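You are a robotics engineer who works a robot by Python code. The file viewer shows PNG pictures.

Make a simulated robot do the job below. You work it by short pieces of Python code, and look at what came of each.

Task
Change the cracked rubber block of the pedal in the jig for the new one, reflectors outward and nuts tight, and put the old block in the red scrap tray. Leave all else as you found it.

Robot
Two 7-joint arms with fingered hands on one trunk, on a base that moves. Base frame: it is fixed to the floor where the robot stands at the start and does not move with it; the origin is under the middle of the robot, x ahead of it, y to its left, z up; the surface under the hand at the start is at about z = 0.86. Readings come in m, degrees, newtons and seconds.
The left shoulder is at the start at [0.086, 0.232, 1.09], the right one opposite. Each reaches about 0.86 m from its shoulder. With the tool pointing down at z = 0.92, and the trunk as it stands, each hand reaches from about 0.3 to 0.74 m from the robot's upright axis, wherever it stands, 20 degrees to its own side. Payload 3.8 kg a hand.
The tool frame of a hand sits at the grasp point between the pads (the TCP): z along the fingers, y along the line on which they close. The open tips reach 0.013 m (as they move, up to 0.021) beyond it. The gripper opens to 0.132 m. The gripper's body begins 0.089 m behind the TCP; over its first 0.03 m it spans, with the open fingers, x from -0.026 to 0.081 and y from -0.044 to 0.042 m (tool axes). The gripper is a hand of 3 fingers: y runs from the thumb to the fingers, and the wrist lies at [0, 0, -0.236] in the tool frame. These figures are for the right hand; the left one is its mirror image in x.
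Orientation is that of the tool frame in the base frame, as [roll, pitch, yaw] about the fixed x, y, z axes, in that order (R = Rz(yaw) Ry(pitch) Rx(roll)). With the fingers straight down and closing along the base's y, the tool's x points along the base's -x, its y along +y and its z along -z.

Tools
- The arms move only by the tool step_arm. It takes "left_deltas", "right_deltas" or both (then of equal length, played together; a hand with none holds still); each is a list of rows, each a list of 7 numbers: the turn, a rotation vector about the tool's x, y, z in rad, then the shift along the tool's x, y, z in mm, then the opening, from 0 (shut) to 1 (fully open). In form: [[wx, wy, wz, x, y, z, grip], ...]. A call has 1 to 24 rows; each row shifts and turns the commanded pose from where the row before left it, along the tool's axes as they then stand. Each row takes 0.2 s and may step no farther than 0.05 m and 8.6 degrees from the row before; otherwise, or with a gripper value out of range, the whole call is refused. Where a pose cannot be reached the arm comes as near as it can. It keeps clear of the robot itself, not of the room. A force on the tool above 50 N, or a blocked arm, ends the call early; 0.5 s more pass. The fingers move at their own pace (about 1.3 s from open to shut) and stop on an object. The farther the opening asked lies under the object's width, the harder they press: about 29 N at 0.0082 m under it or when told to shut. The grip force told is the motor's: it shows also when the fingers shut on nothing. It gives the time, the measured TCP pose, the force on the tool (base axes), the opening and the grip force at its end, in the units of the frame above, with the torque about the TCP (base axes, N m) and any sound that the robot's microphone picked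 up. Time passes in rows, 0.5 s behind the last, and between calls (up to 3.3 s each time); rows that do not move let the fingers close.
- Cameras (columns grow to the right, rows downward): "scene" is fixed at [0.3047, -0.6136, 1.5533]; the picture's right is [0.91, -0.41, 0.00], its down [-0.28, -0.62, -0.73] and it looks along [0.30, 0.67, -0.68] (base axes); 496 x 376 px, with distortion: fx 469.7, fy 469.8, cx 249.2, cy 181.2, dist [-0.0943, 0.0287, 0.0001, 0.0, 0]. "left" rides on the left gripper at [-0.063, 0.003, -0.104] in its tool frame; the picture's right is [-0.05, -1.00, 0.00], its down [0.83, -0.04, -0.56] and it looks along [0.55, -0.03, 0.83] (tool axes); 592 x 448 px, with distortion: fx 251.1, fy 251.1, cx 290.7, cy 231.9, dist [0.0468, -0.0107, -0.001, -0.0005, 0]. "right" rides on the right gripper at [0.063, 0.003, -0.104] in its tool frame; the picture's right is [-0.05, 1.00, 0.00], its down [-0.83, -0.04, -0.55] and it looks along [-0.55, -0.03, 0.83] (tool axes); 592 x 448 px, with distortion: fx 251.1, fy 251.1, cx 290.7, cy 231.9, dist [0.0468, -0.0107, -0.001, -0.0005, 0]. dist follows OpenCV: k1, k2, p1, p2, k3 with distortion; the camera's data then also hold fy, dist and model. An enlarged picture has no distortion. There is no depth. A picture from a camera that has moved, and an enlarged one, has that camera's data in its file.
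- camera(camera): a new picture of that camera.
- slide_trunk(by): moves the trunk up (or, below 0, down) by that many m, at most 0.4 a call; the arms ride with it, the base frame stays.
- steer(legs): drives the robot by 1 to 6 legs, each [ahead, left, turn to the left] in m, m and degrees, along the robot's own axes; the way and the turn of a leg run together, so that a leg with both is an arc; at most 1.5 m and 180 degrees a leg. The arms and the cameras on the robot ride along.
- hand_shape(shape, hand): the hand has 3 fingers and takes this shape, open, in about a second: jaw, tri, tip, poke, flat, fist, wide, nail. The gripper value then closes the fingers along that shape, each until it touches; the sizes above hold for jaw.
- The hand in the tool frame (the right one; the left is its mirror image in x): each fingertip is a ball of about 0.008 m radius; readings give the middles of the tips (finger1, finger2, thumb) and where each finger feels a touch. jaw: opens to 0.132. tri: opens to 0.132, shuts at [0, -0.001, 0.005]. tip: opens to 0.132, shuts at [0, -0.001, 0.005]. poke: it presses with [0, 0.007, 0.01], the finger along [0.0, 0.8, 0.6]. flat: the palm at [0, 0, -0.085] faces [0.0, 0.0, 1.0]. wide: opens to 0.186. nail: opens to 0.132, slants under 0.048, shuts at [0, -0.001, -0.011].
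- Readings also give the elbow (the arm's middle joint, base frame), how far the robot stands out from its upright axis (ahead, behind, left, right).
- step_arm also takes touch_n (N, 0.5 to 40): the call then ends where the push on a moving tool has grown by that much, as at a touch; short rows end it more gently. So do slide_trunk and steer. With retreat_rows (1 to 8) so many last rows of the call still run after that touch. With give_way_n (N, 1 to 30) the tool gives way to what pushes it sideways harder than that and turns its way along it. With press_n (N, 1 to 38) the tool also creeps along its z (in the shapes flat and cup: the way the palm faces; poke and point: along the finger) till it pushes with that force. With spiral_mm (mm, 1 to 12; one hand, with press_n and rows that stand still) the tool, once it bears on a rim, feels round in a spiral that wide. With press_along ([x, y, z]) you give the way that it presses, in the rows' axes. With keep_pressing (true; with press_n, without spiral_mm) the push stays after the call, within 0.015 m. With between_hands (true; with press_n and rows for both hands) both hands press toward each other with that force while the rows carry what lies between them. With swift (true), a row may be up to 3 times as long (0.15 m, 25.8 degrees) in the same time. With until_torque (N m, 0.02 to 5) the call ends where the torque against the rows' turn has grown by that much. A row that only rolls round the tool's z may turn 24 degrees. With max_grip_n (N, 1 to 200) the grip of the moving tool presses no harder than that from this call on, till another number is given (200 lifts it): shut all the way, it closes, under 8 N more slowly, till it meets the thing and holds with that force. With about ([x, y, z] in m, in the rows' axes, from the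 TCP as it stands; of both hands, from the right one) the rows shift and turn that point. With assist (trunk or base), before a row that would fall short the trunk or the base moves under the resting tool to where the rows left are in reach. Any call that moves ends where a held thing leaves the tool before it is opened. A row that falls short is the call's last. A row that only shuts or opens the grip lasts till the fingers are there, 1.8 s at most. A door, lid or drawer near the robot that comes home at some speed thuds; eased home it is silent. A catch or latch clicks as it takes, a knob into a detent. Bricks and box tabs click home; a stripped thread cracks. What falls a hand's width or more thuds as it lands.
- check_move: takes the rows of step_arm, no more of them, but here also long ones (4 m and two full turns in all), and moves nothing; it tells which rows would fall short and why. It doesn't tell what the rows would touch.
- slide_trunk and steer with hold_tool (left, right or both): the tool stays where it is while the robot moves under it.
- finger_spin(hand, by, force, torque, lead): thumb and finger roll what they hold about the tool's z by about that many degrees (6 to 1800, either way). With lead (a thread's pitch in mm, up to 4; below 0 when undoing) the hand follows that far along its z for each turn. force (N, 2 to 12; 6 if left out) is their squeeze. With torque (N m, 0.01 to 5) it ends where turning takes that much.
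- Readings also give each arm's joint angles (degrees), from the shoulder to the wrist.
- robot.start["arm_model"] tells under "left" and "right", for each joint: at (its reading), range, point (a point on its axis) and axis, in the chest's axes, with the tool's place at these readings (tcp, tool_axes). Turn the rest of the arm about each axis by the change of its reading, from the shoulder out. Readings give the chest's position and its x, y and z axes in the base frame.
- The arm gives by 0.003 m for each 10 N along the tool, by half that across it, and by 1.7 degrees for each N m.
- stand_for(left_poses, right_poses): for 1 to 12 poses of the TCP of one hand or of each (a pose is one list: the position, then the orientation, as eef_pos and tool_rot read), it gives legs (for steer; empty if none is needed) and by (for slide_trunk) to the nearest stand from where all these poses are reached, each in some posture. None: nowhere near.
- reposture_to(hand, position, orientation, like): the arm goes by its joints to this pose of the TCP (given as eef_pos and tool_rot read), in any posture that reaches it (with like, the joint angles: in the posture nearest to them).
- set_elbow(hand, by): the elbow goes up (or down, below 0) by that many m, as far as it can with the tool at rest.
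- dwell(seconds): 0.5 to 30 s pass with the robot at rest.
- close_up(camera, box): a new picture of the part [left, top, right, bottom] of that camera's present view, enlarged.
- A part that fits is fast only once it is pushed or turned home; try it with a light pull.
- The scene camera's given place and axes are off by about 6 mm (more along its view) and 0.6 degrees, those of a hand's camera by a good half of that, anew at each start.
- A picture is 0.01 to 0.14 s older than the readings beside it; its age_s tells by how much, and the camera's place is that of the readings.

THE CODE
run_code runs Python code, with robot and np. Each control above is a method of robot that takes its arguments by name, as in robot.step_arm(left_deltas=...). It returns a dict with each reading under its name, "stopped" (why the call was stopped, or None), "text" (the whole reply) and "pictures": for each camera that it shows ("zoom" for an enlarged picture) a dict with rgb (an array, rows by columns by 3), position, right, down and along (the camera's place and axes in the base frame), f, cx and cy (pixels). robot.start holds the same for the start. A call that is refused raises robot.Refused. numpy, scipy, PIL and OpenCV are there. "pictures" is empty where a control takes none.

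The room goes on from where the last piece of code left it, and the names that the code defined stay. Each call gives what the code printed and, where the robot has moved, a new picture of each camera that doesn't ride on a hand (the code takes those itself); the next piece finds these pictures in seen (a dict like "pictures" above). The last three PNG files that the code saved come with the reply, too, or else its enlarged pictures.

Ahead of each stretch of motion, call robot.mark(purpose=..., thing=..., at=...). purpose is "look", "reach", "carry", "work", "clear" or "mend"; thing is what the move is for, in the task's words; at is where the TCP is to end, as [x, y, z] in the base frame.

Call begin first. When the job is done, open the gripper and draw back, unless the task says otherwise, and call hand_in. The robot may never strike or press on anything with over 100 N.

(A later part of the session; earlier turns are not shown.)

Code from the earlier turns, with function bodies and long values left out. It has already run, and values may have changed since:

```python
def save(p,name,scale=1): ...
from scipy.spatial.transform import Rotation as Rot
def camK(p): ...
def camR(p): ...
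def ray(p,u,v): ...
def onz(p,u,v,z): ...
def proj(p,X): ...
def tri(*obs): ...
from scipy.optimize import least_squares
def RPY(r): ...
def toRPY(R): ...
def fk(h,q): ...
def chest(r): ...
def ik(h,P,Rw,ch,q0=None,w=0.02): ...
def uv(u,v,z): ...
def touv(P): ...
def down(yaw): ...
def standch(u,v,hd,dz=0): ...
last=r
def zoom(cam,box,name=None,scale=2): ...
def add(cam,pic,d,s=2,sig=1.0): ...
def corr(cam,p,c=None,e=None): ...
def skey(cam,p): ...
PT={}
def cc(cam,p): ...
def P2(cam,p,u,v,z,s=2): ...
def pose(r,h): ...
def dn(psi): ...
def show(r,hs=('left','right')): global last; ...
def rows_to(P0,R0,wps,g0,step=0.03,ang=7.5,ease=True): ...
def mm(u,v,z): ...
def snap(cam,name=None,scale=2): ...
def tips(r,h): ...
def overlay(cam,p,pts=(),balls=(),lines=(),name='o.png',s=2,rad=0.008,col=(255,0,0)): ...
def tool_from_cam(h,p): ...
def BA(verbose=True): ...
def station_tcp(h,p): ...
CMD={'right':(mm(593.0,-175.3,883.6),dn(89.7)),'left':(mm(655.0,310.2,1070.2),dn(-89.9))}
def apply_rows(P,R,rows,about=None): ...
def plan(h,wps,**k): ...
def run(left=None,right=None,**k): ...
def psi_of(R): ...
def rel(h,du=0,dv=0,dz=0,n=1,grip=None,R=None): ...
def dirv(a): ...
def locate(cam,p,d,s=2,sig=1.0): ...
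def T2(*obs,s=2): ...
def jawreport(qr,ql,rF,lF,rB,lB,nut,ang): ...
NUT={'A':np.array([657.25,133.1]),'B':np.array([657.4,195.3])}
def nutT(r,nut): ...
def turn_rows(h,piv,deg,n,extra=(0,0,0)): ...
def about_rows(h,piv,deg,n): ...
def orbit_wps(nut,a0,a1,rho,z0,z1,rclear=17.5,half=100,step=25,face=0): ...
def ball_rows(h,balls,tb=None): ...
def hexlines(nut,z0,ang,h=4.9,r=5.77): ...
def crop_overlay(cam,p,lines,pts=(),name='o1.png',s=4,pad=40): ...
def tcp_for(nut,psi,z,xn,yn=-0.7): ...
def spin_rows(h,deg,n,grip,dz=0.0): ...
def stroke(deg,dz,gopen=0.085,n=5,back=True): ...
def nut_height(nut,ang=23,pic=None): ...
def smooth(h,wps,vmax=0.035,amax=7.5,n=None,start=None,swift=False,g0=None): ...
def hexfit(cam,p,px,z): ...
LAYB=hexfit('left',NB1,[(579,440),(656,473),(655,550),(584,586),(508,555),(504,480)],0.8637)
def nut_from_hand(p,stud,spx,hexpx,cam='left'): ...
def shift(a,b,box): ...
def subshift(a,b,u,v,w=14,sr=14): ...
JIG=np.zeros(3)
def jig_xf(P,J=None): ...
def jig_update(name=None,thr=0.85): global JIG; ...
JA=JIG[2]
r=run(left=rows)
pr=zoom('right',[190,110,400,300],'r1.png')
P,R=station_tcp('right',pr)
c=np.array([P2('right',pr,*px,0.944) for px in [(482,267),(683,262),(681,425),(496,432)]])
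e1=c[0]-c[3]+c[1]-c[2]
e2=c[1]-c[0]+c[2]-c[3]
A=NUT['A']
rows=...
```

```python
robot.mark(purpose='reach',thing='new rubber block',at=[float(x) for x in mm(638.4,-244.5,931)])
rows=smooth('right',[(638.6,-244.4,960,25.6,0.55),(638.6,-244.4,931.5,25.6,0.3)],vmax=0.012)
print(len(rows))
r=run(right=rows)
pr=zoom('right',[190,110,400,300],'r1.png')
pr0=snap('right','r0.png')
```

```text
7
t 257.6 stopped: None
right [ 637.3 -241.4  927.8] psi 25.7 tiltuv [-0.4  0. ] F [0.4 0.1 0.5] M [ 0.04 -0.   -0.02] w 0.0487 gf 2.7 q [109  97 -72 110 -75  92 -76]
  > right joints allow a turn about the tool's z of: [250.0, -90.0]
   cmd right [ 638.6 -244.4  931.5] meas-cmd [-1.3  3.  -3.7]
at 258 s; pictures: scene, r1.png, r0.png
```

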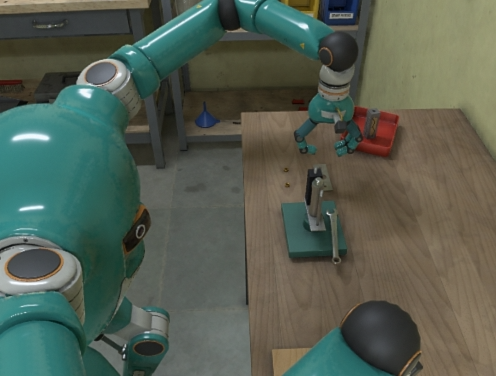

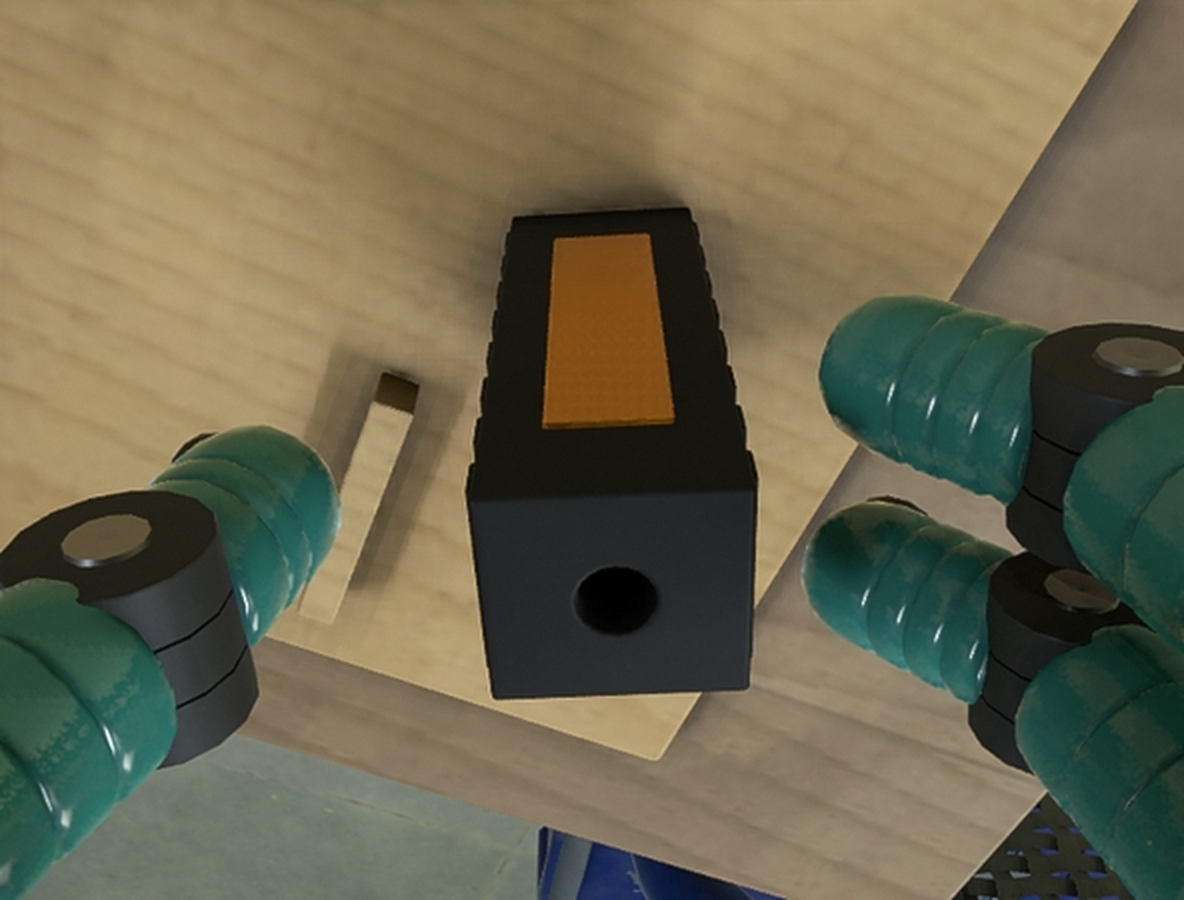

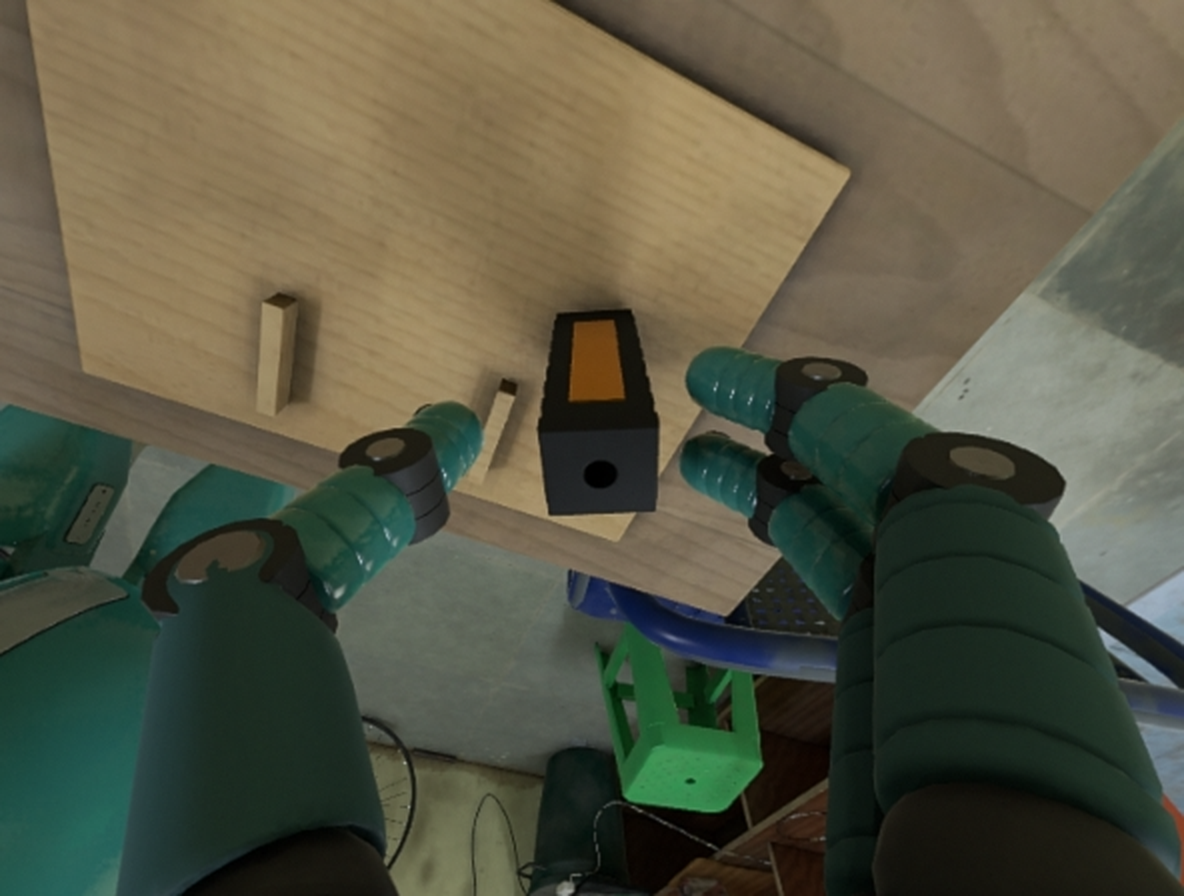

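```python
pr=zoom('right',[190,110,400,300],'r1.png')
PT['nH']=mm(637.9,-243.65,944)
q=locate('right',pr,{'nH':(617,600)})
P,R=station_tcp('right',pr);print('true tcp',(touv(P)*1000).round(2),psi_of(R), np.degrees(touv(R[:,2])[:2]))
c=np.array([P2('right',pr,*px,0.944) for px in [(470,501),(754,489),(748,689),(493,699)]]);print(c.round(2),c.mean(0).round(2))
print('block in tool',(R.T@(mm(*c.mean(0)[:2],924)-P)*1000).round(2))
```

```text
locate right 0.24 [ 0.55  0.19 -0.4 ]
true tcp [ 636.34 -243.6   927.11] 25.68994699330503 [-0.4701 -0.0747]
[[ 642.32 -228.48  944.  ]
 [ 652.39 -249.51  944.  ]
 [ 633.35 -258.78  944.  ]
 [ 623.14 -237.65  944.  ]] [ 637.8  -243.61  944.  ]
block in tool [1.33 0.65 3.1 ]
at 258 s; pictures: r1.png
```

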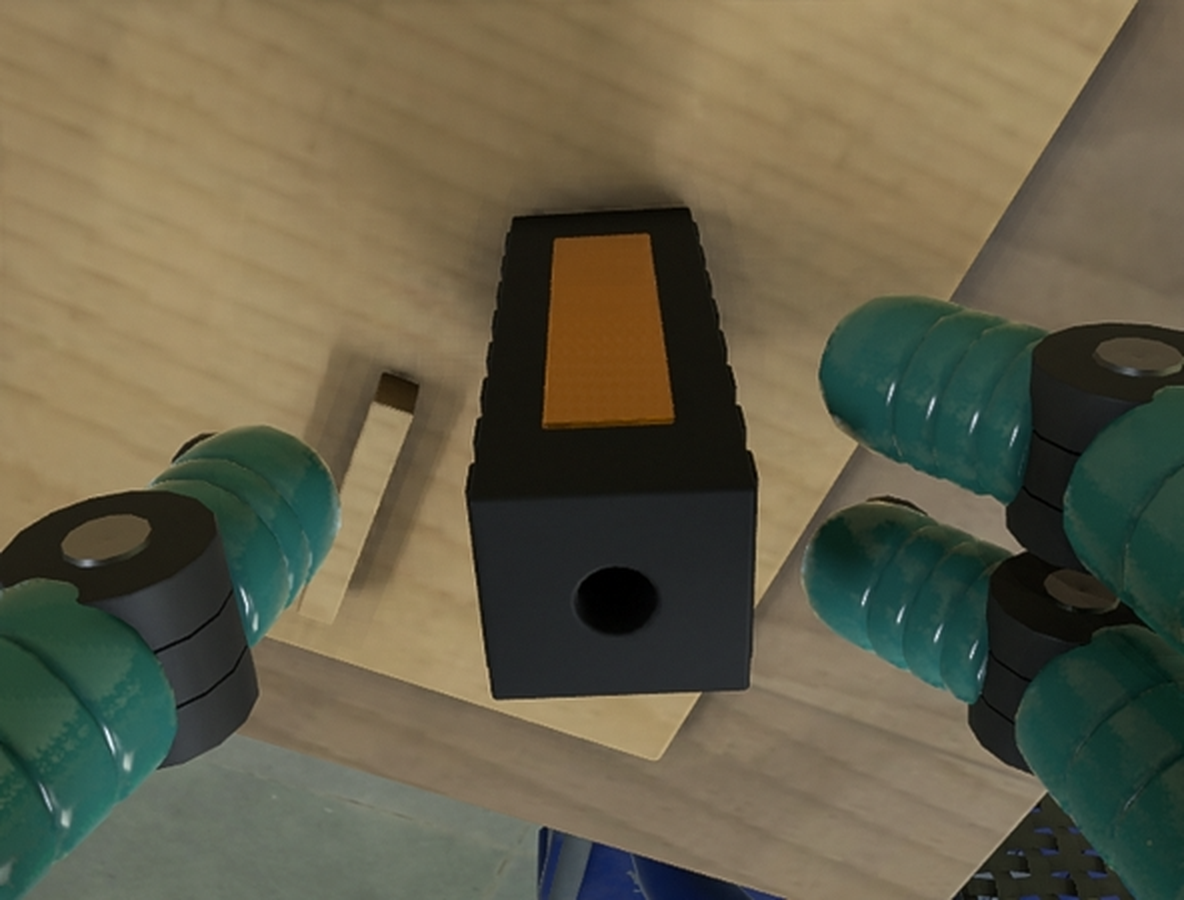

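```python
print(r['right_fingertips'])
q=cc('right',pr)
ft=np.array(r['right_fingertips'])
pp=(proj(q,[P+R@f for f in ft])+.5)*2-.5;print(pp.round(0))
for f,sgn in zip(ft,(-1,-1,1)):
    print(((proj(q,[P+R@(f+[0,sgn*0.0075,0])])+.5)*2-.5).round(0))
```

```text
[[0.0119, 0.0305, 0.0044], [-0.0125, 0.0294, 0.0052], [0.0005, -0.037, 0.0042]]
[[918. 368.]
 [882. 575.]
 [246. 503.]]
[[839. 372.]]
[[812. 578.]]
[[318. 500.]]
at 258 s; pictures: none, as the robot has not moved
```

```python
CMD['right']=(P,R)
r=run(right=[[0,0,0,1.3,1.3,0,0.25],[0,0,0,0,0,0,0.21],[0]*6+[0.21],[0]*6+[0.0]],max_grip_n=5)
print([l for l in r['text'].split('\n') if l.startswith('right_finger')])
pr=zoom('right',[190,110,400,300],'r1.png')
```

```text
t 259.4 stopped: None
right [ 639.6 -244.   928.4] psi 25.7 tiltuv [-0.4  0. ] F [ 0.4  0.1 -0.5] M [-0.02 -0.01  0.01] w 0.0219 gf 5.0 q [109  97 -72 110 -75  92 -77]
  > left_mean force: [0.02, 0.04, 0.18]
  > right_mean force: [0.21, 0.1, 0.31]
  > right_touch: [[0.0105, 0.0109, 0.0049], [-0.0099, 0.0108, 0.0049], [0.0003, -0.0131, 0.0033]]
  > right joints allow a turn about the tool's z of: [250.0, -90.0]
   cmd right [ 638.1 -244.2  927.1] meas-cmd [1.5 0.2 1.3]
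['right_finger_force: 5.0', 'right_fingertips: [[0.0123, 0.0182, 0.0048], [-0.0123, 0.0182, 0.0055], [0.0002, -0.0196, 0.0039]]']
at 259 s; pictures: scene, r1.png
```

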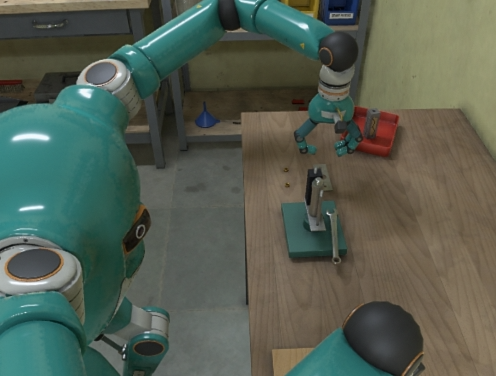

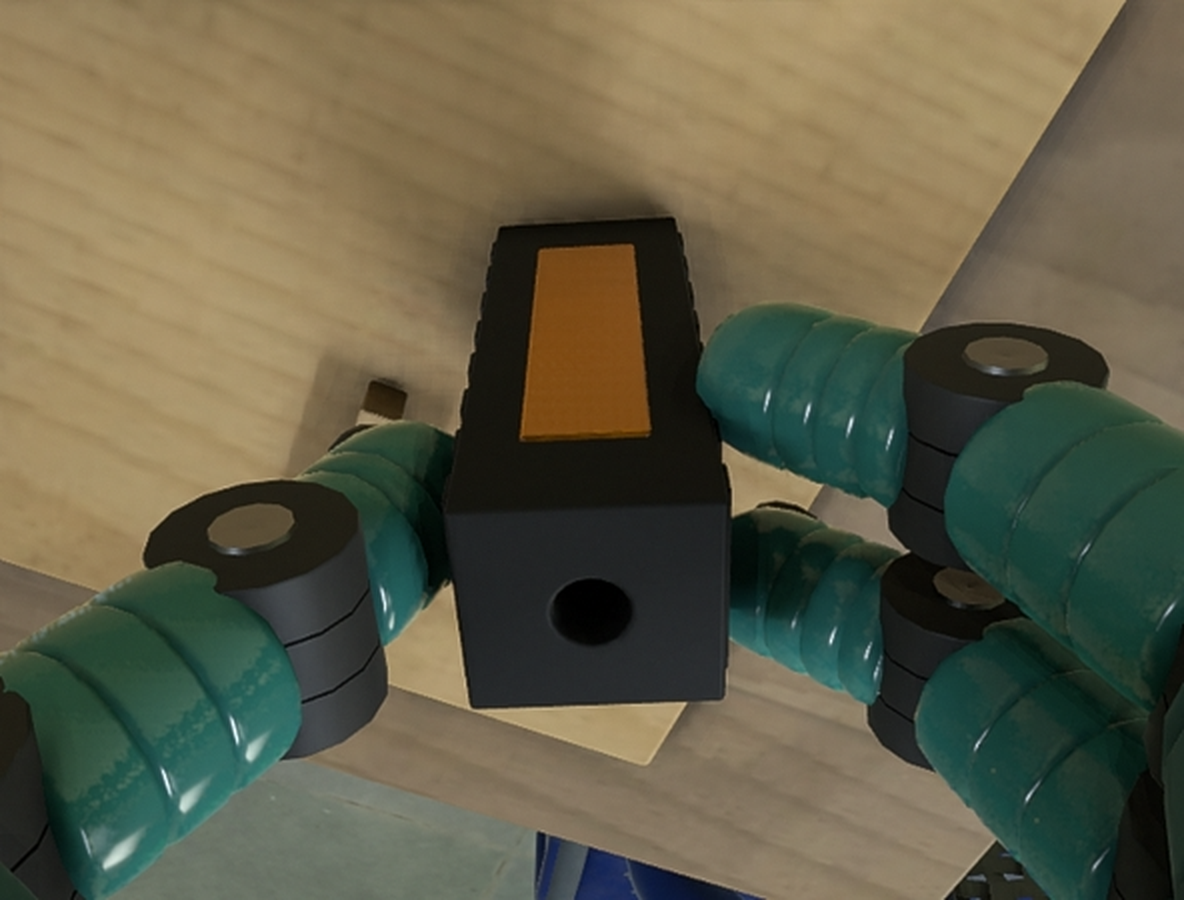

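```python
A=NUT['A'];JA=JIG[2]
robot.mark(purpose='carry',thing='new rubber block',at=[float(x) for x in mm(*A,972)])
rows=smooth('right',[(638.2,-243,945,24,0.0),(641,-190,1020,0,0.0),(653,20,1078,-62,0.0),(A[0]-0.7,A[1]-1,1078,-88,0.0),(A[0]-0.7,A[1],1070,-90+JA,0.0)],vmax=0.035,amax=8)
print(len(rows), robot.check_move(right_deltas=rows)['text'])
r=run(right=rows,max_grip_n=12)
print([l for l in r['text'].split('\n') if l.startswith('right_finger')])
pr=zoom('right',[220,110,380,270],'r1.png')
ps2=zoom('scene',[290,150,360,225],'s2.png')
```

```text
21 every row is in reach
right fingertips at the last pose, as now bent (base frame): [[0.639, -0.137, 1.066], [0.648, -0.114, 1.066], [0.679, -0.139, 1.067]]
t 264.0 stopped: None
right [ 660.5  133.3 1070.6] psi -88.6 tiltuv [0.1 0.1] F [-0.3 -0.  -0.3] M [0.01 0.   0.02] w 0.0201 gf 12.1 q [143  40 -80  79 -62  99  71]
  > right_touch: [[0.0109, 0.0111, 0.0055], [-0.0116, 0.0118, 0.0049], [0.0002, -0.0128, 0.0044]]
  > right joints allow a turn about the tool's z of: [120.0, -240.0]
   cmd right [ 658.6  133.2 1070. ] meas-cmd [1.9 0.1 0.6]
['right_finger_force: 12.1', 'right_fingertips: [[0.0125, 0.0172, 0.0051], [-0.0124, 0.0173, 0.0048], [-0.0002, -0.0186, 0.0038]]']
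at 264 s; pictures: scene, r1.png, s2.png
```

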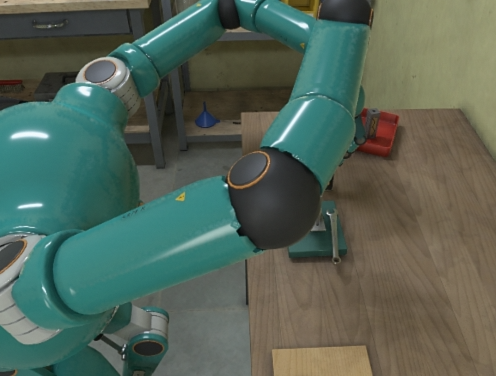

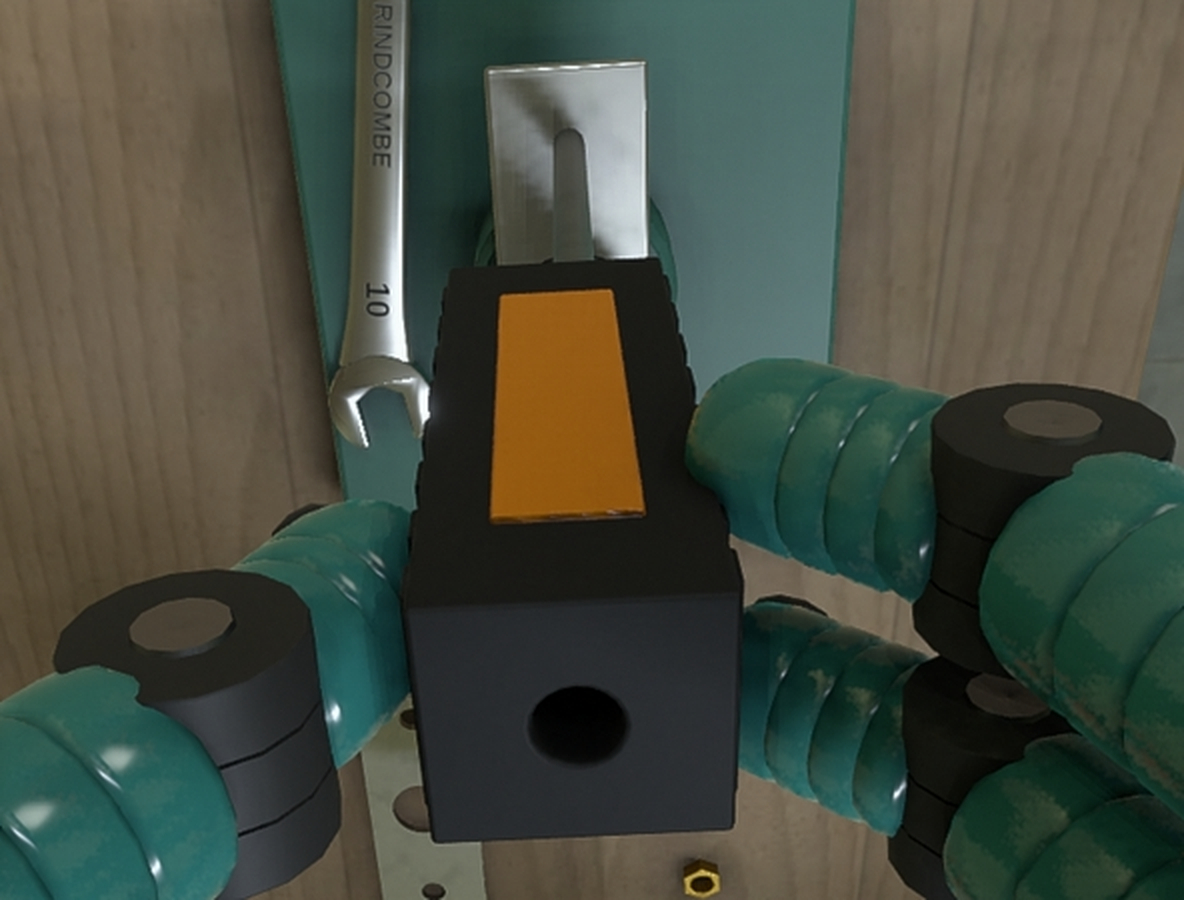

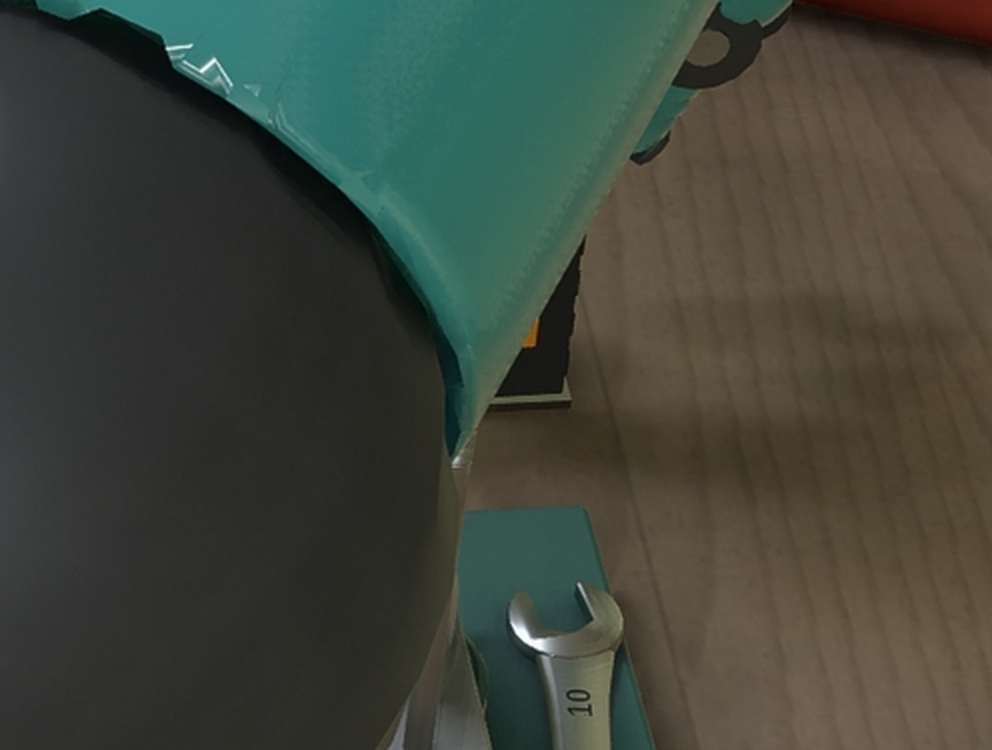

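```python
print(touv(PT['lowBR'])*1000, touv(PT['sA'])*1000)
lb=touv(PT['lowBR'])*1000
ex=dirv(JA)  # across the plate
d=(lb[:2]-NUT['A'])@ex;print('half width',d)
PT['lowFR']=mm(*(lb[:2]-2*d*ex),lb[2])
PT['nutBtop']=mm(*LAYB[0],863.6)
q=locate('right',pr,{'lowBR':(485,67),'lowFR':(646,61)})
P,R=station_tcp('right',pr);print('true tcp',(touv(P)*1000).round(2),psi_of(R), np.degrees(touv(R[:,2])[:2]))
print('nutB px',((proj(q,[PT['nutBtop']])+.5)*2-.5).round(0))
print('rod px',((proj(q,[mm(*NUT['A'],z) for z in (913.7,960,980,1000)])+.5)*2-.5).round(0).tolist())
def blockfit(q,top,hole,bot,extra=None,x0=None):
    W,D,H=23.65,21.55,75.3
    loc=np.array([[D/2,-W/2,0],[D/2,W/2,0],[-D/2,W/2,0],[-D/2,-W/2,0],[0,0,0],[D/2,-W/2,H],[D/2,W/2,H]])/1000
    def T(x): return mm(*x[:3]),dn(x[3])@Rot.from_rotvec([np.radians(x[4]),np.radians(x[5]),0]).as_matrix()
    def f(x):
        Pb,Rb=T(x);X=Pb+loc@Rb.T
        e=(((proj(q,X)+.5)*2-.5)-np.array(top+[hole]+bot)).ravel()
        if extra: e=np.r_[e,(((proj(extra[0],[X[extra[1]]])+.5)*2-.5)-extra[2]).ravel()]
        return e
    s=least_squares(f,x0 if x0 is not None else [659,133,1086,-89,0,0]);Pb,Rb=T(s.x)
    bt=touv(Pb+Rb@[0,0,H/1000])*1000
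    print('block top',s.x[:3].round(2),'psi',s.x[3].round(2),'tilt uv',np.degrees(touv(Rb[:,2])[:2]).round(2),'bottom',bt.round(2),'res',s.fun.round(1))
    return Pb,Rb,bt
top=[(408,607),(738,591),(733,830),(433,843)]
Pb,Rb,bt=blockfit(q,top,(578,726),[(450,268),(660,258)])
Pb,Rb,bt=blockfit(q,top,(578,726),[(450,268),(660,258)],extra=(cc('scene',ps2),5,(562,393)))
print('rod',NUT['A'])
```

```text
[672.9556 120.7988 913.6725] [ 659.3066  133.1799 1000.1188]
half width 13.319485607004538
  locate right 1.1 [0.69 0.52 0.  ]
true tcp [ 659.8   133.7  1070.27] -88.78506798072118 [0.1607 0.2336]
nutB px [[718. 744.]]
rod px [[568.0, 142.0], [571.0, 220.0], [573.0, 262.0], [575.0, 313.0]]
block top [ 660.24  134.22 1086.09] psi -89.08 tilt uv [0.88 0.01] bottom [ 661.4   134.23 1010.8 ] res [-2.8  1.2  2.9  1.5 -0.2 -1.   0.1 -1.  -0.1 -1.4  1.5  0.7 -1.5 -0. ]
block top [ 660.24  134.06 1086.34] psi -89.09 tilt uv [0.97 0.08] bottom [ 661.52  134.16 1011.05] res [-3.2  1.   3.4  1.1  0.2 -0.6 -0.3 -0.4 -0.  -1.2  0.4  0.7 -2.4 -0.  -2.9  1.5]
rod [659.3464 133.1916]
at 264 s; pictures: none, as the robot has not moved
```

```python
def retarget(h,Pobj,Robj,Pgoal,Rgoal):
    # commanded pose that brings the object from its measured pose to the goal pose
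    Pc,Rc=CMD[h];Q=Rgoal@Robj.T
    Pt,Rt=TRUE[h]
    Pn=Pgoal+Q@(Pt-Pobj)
    return Pc+(Pn-Pt),Q@Rc
TRUE={'right':(P,R)}
Pn,Rn=retarget('right',mm(*bt),Rb,mm(*NUT['A'],1005),dn(-90+JA))
print((touv(Pn)*1000).round(2))
rows=plan('right',[(Pn,Rn,0.0)],step=0.004)
Pe,Re=apply_rows(*CMD['right'],rows)
rows+=rel('right',dz=-22,n=6,grip=0.0,R=Re)
r=run(right=rows,touch_n=3)
pr=zoom('right',[220,110,380,270],'r1.png')
ps2=zoom('scene',[290,160,360,235],'s2.png')
```

```text
[ 657.48  132.3  1063.97]
t 265.9 stopped: None
right [ 658.2  131.4 1043.3] psi -88.1 tiltuv [-0.5  0.2] F [0.6 0.3 0.6] M [ 0.01 -0.02  0.  ] w 0.02 gf 11.9 q [141  40 -81  82 -63  96  72]
  > right_touch: [[0.0102, 0.012, 0.0046], [-0.0112, 0.0106, 0.005], [-0.0001, -0.0133, 0.0043]]
  > right joints allow a turn about the tool's z of: [120.0, -250.0]
   cmd right [ 657.5  132.3 1042. ] meas-cmd [ 0.7 -0.9  1.3]
at 266 s; pictures: scene, r1.png, s2.png
```

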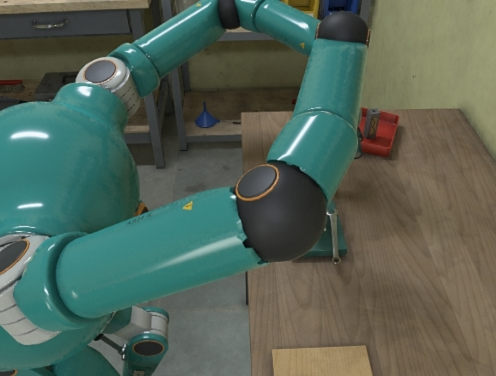

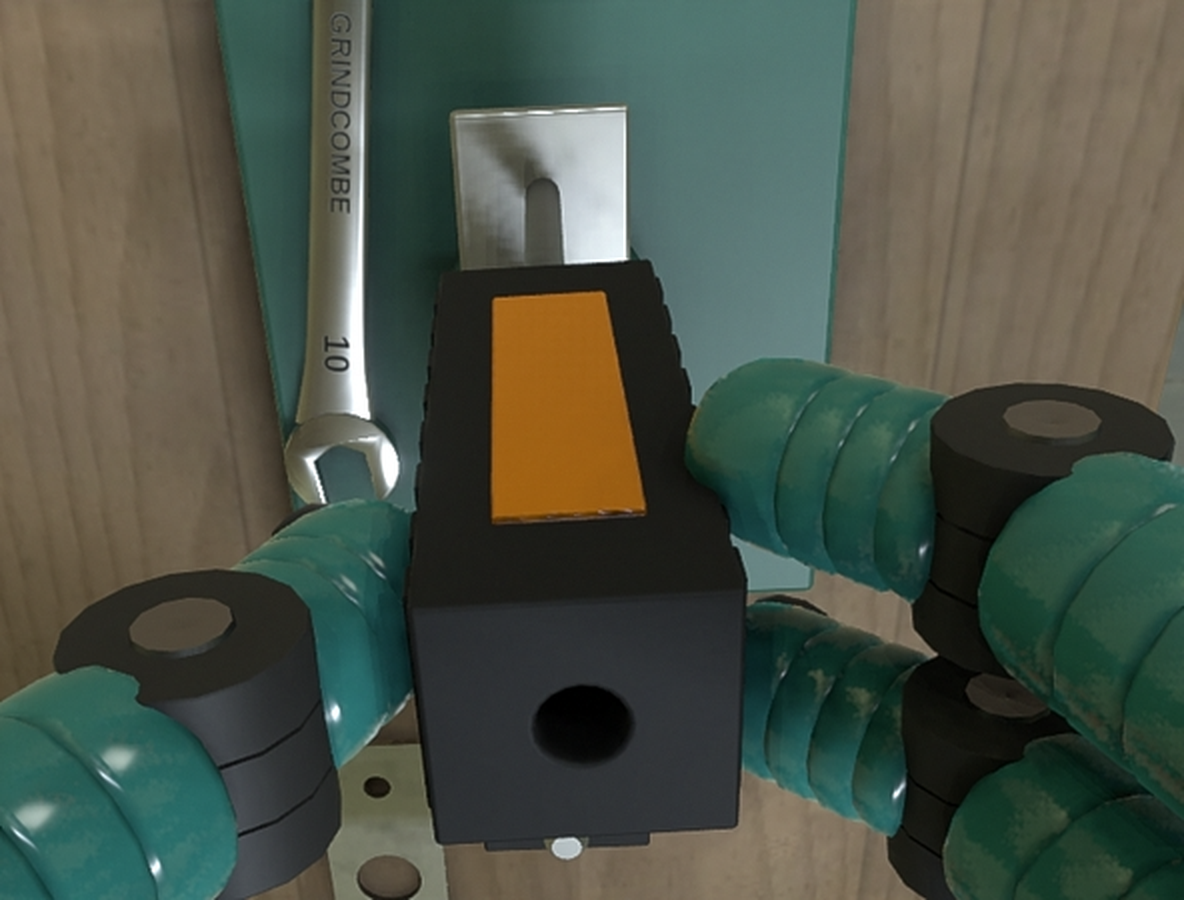

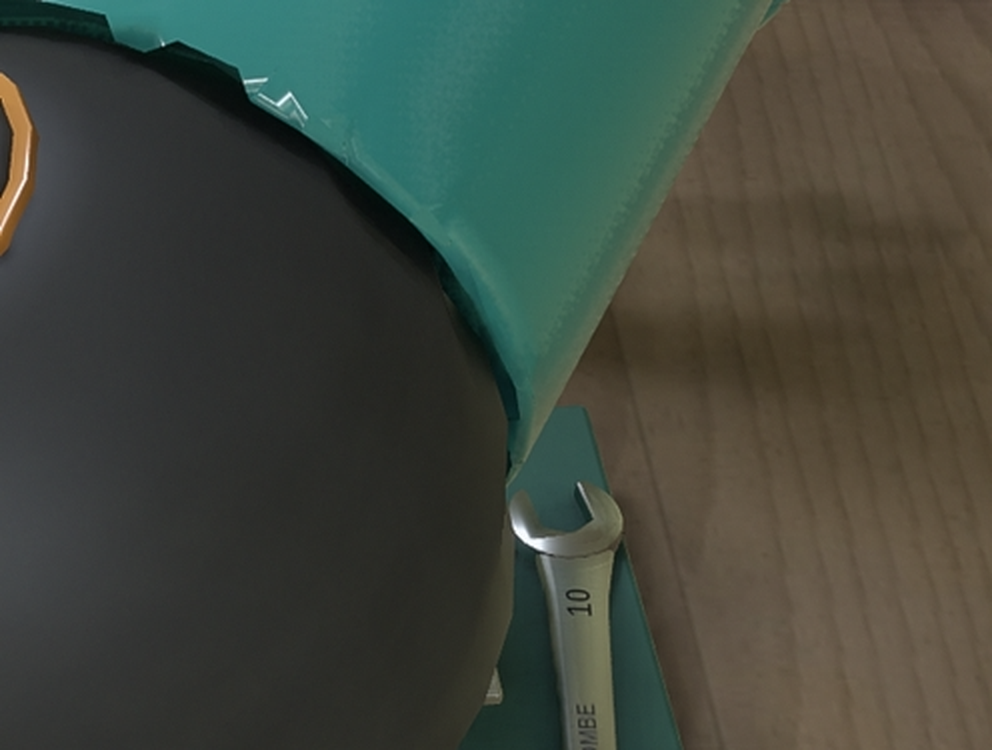

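```python
q=locate('right',pr,{'lowBR':(450,110),'lowFR':(627,105),'sB':(566,848)})
P,R=station_tcp('right',pr);print('true tcp',(touv(P)*1000).round(2),psi_of(R), np.degrees(touv(R[:,2])[:2]))
Pb,Rb,bt=blockfit(q,[(411,606),(743,590),(737,830),(436,843)],(583,725),[(441,272),(651,260)],x0=[659,133,1058,-89,0,0])
print(NUT['A'])
```

```text
locate right 1.55 [ 0.47  1.31 -0.58]
true tcp [ 656.9   132.31 1043.33] -88.15296367576994 [-0.4985  0.292 ]
block top [ 657.22  132.61 1059.38] psi -88.71 tilt uv [1.25 0.42] bottom [658.85 133.16 984.1 ] res [-1.4  1.7  2.9  0.2 -0.7 -1.9 -0.2  0.5 -1.  -0.9  1.8 -0.4 -1.3  0.7]
[659.3464 133.1916]
at 266 s; pictures: none, as the robot has not moved
```

```python
rows=rel('right',du=1.6,dv=0.5,dz=-8,n=2,grip=0.0)+rel('right',dz=-56,n=8,grip=0.0)+rel('right',dz=-11,n=5,grip=0.0)
r=run(right=rows,touch_n=4)
print([l for l in r['text'].split('\n') if l.startswith('right_finger')])
pr=zoom('right',[220,110,380,270],'r1.png')
ps2=zoom('scene',[290,160,360,250],'s2.png')
```

```text
t 270.2 stopped: stopped in row 15 (right hand): the force on the tool changed by as much as was asked; the commanded pose now lies on the row's line, as far along as the tool got
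right [660.4 131.9 972.1] psi -88.1 tiltuv [-0.5  0.2] F [-0.4 -0.2  0.3] M [0.02 0.01 0.01] w 0.0194 gf 12.2 q [135  40 -83  88 -68  89  74]
  > right_touch: [[0.0106, 0.012, 0.0044], [-0.0113, 0.011, 0.0047], [0.0007, -0.0116, 0.0036]]
  > right joints allow a turn about the tool's z of: [120.0, -250.0]
  > stopped in row 15 (right hand): the force on the tool changed by as much as was asked; the commanded pose now lies on the row's line, as far along as the tool got
['right_finger_force: 12.2', 'right_fingertips: [[0.0125, 0.0172, 0.0051], [-0.0124, 0.0173, 0.0048], [-0.0002, -0.0186, 0.0038]]']
at 270 s; pictures: scene, r1.png, s2.png
```

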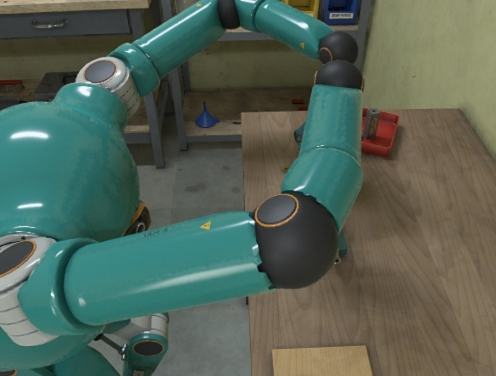

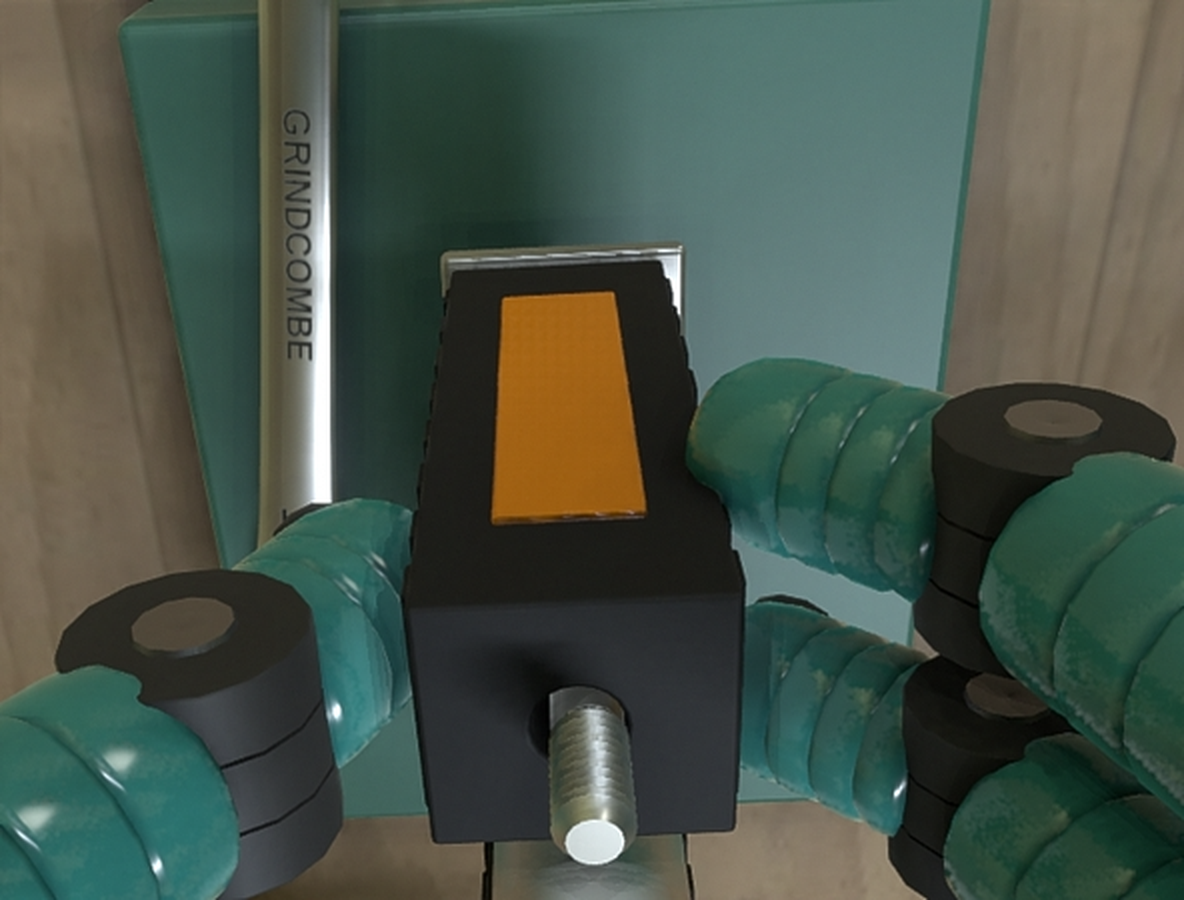

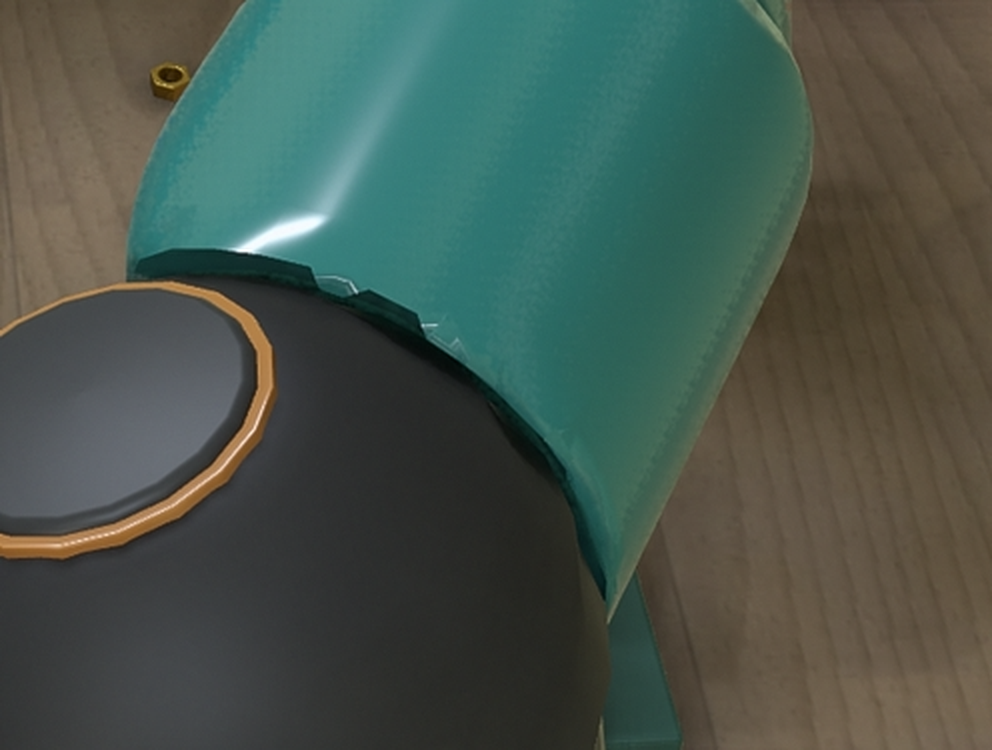

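```python
CMD['right']=(mm(659.4,132.6,972),CMD['right'][1])
robot.mark(purpose='clear',thing='new rubber block',at=[float(x) for x in mm(685,-115,1030)])
rows=rel('right',n=2,grip=0.34)
rows+=smooth('right',[(659.6,120,980,-88.2,0.34),(664,70,1008,-88.5,0.34),(685,-115,1030,-90,0.34)],vmax=0.035,g0=0.34)
print(len(rows))
r=run(right=rows)
jig_update()
ps2=zoom('scene',[290,160,350,245],'s2.png')
pr=snap('right','r0.png')
pl=zoom('left',[200,70,390,260],'l1.png')
```

```text
13
t 274.0 stopped: None
right [ 685.6 -116.3 1029.7] psi -90.1 tiltuv [-0.3 -0.1] F [ 0.4 -0.5  0. ] M [0.   0.02 0.03] w 0.0436 gf 0.1 q [132  75 -80  96 -68 100  51]
  > right joints allow a turn about the tool's z of: [120.0, -220.0]
   cmd right [ 685. -115. 1030.] meas-cmd [ 0.6 -1.3 -0.3]
jig [1.42 0.05 1.3 ] n 3 res 0.12 A [659.37 133.15] B [658.11 195.34]
at 274 s; pictures: scene, s2.png, r0.png, l1.png
```

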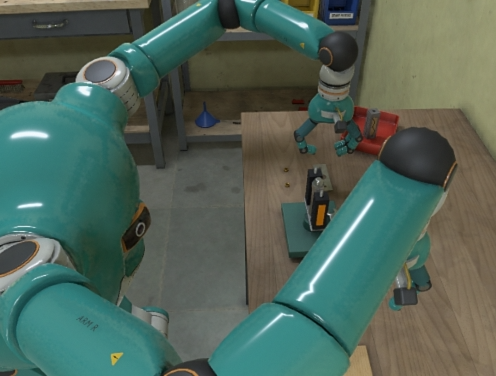

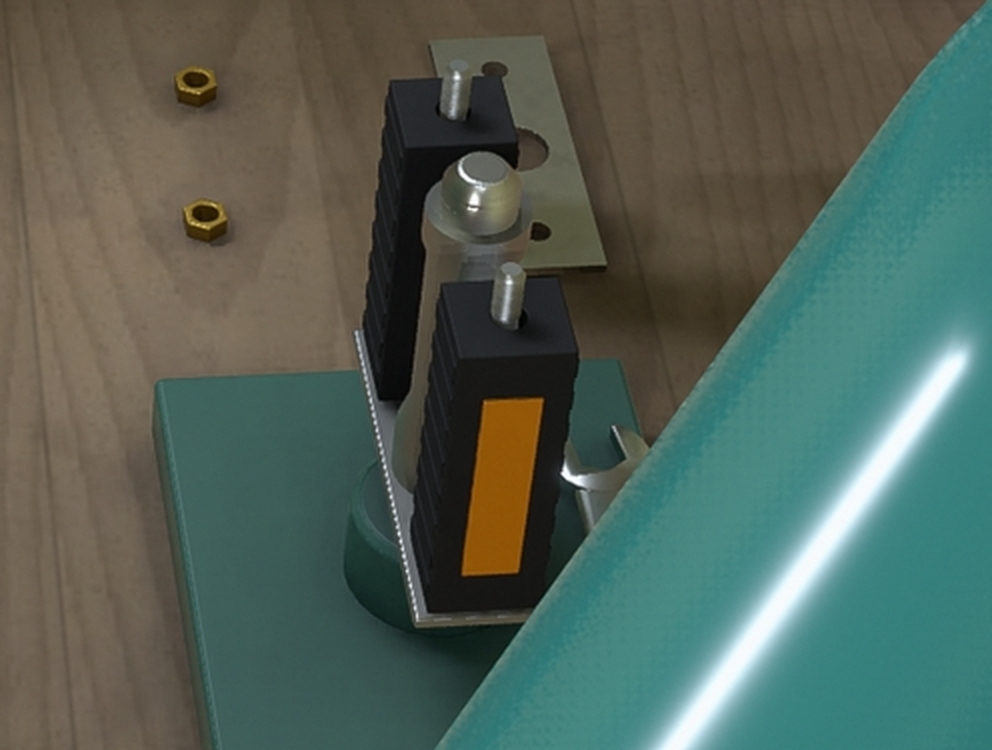

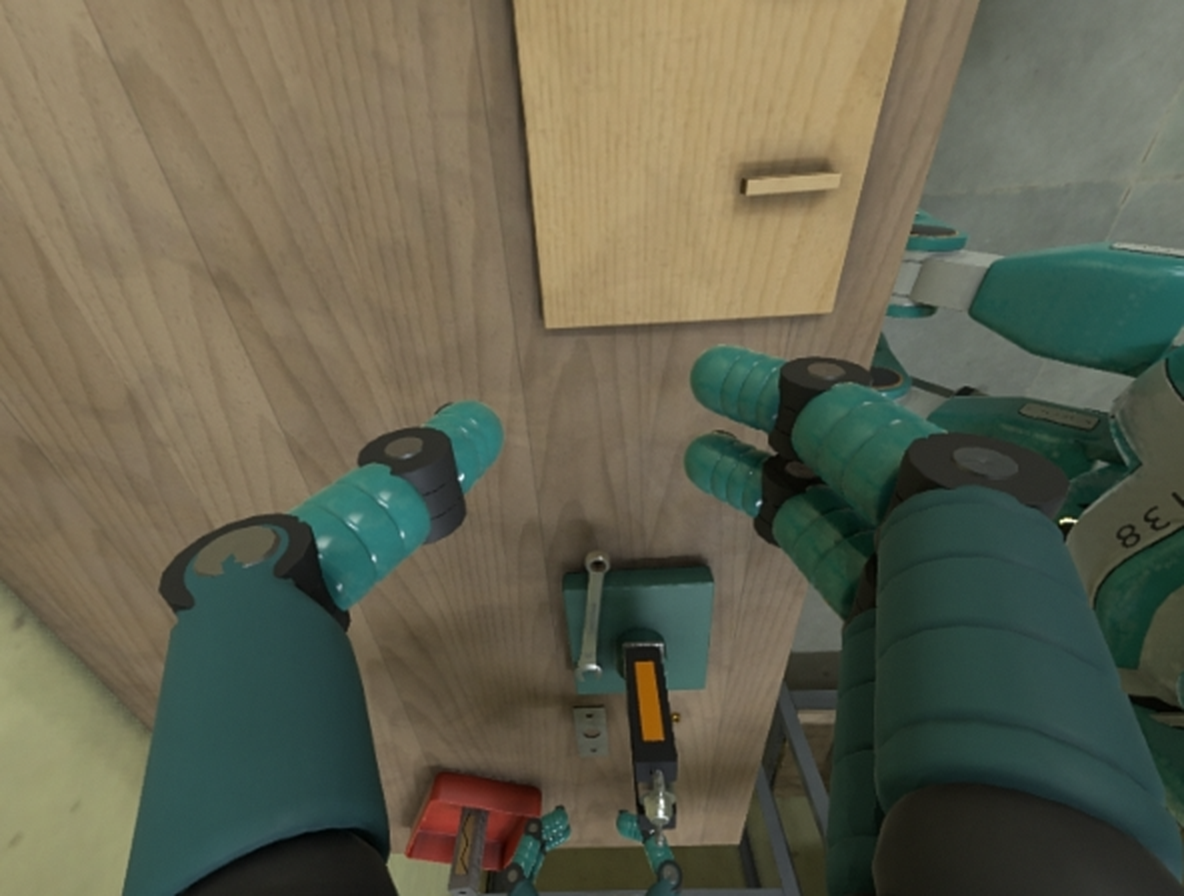

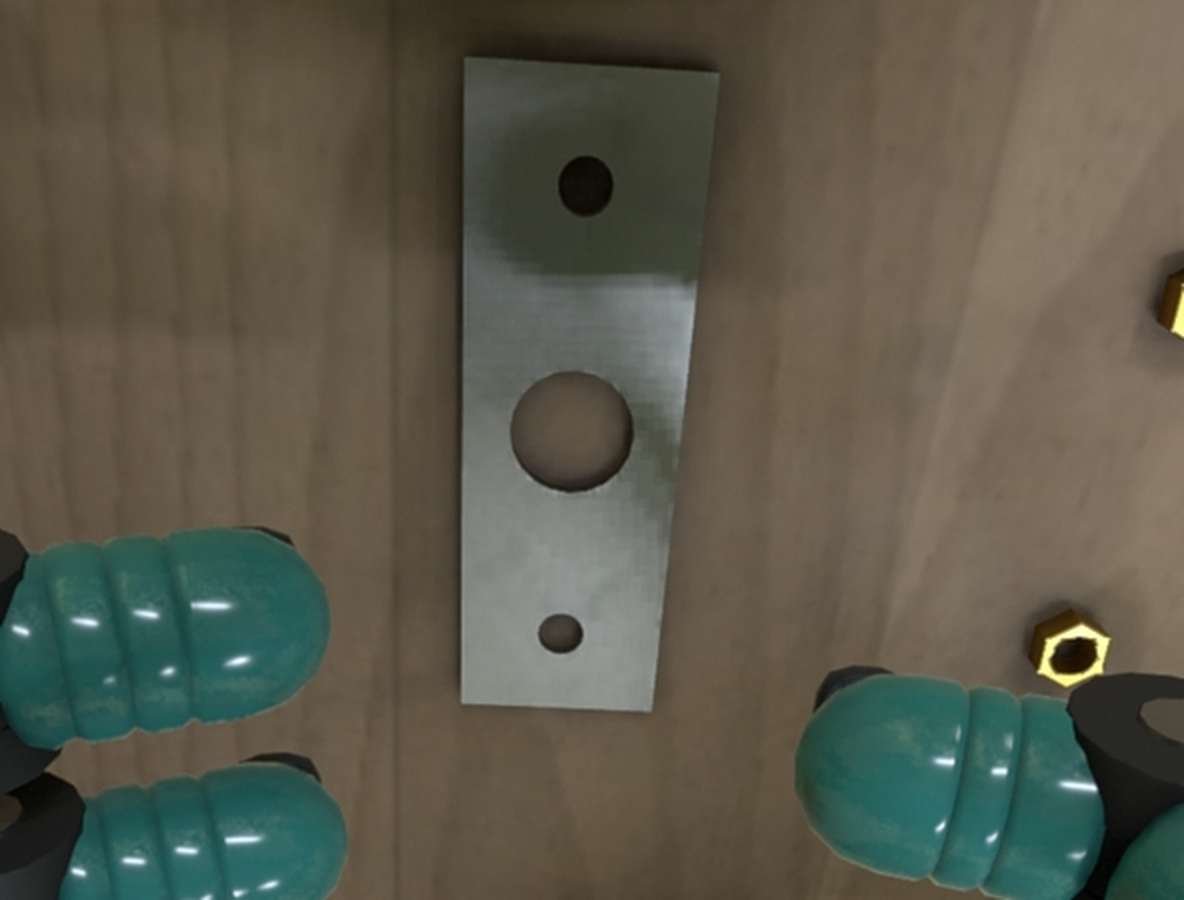

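```python
cp=np.array([P2('left',pl,*px,0.8612) for px in [(465,57),(719,73),(652,712),(461,703)]]);print('plate',cp.round(2),cp.mean(0).round(2))
P,R=station_tcp('left',pl);print((touv(P)*1000).round(2))
robot.mark(purpose='reach',thing='end plate of the pedal',at=[float(x) for x in mm(705.2,324.4,857)])
r=run(left=smooth('left',[(705.3,324.4,885,90+JA,0.28),(705.3,324.4,860,90+JA,0.27)],vmax=0.02))
pl=zoom('left',[190,110,400,300],'l1.png')
print([l for l in r['text'].split('\n') if l.startswith('left_finger')])
```

```text
plate [[720.64 279.51 861.2 ]
 [690.4  278.95 861.2 ]
 [688.52 368.26 861.2 ]
 [719.11 368.72 861.2 ]] [704.67 323.86 861.2 ]
[704.58 325.95 926.74]
t 275.4 stopped: None
left [702.9 325.5 862.3] psi 91.2 tiltuv [-0.3 -0.1] F [-0.2  0.6  0.9] M [-0.01 -0.03  0.01] w 0.0355 gf 0.0 q [ 114   72  -84  102  -81   82 -123]
  > left joints allow a turn about the tool's z of: [50.0, -300.0]
   cmd left [705.3 324.4 860. ] meas-cmd [-2.4  1.1  2.3]
['left_finger_force: 0.0', 'left_fingertips: [[-0.0118, 0.0265, -0.0101], [0.0122, 0.0256, -0.0113], [-0.0004, -0.0269, -0.012]]']
at 275 s; pictures: scene, l1.png
```

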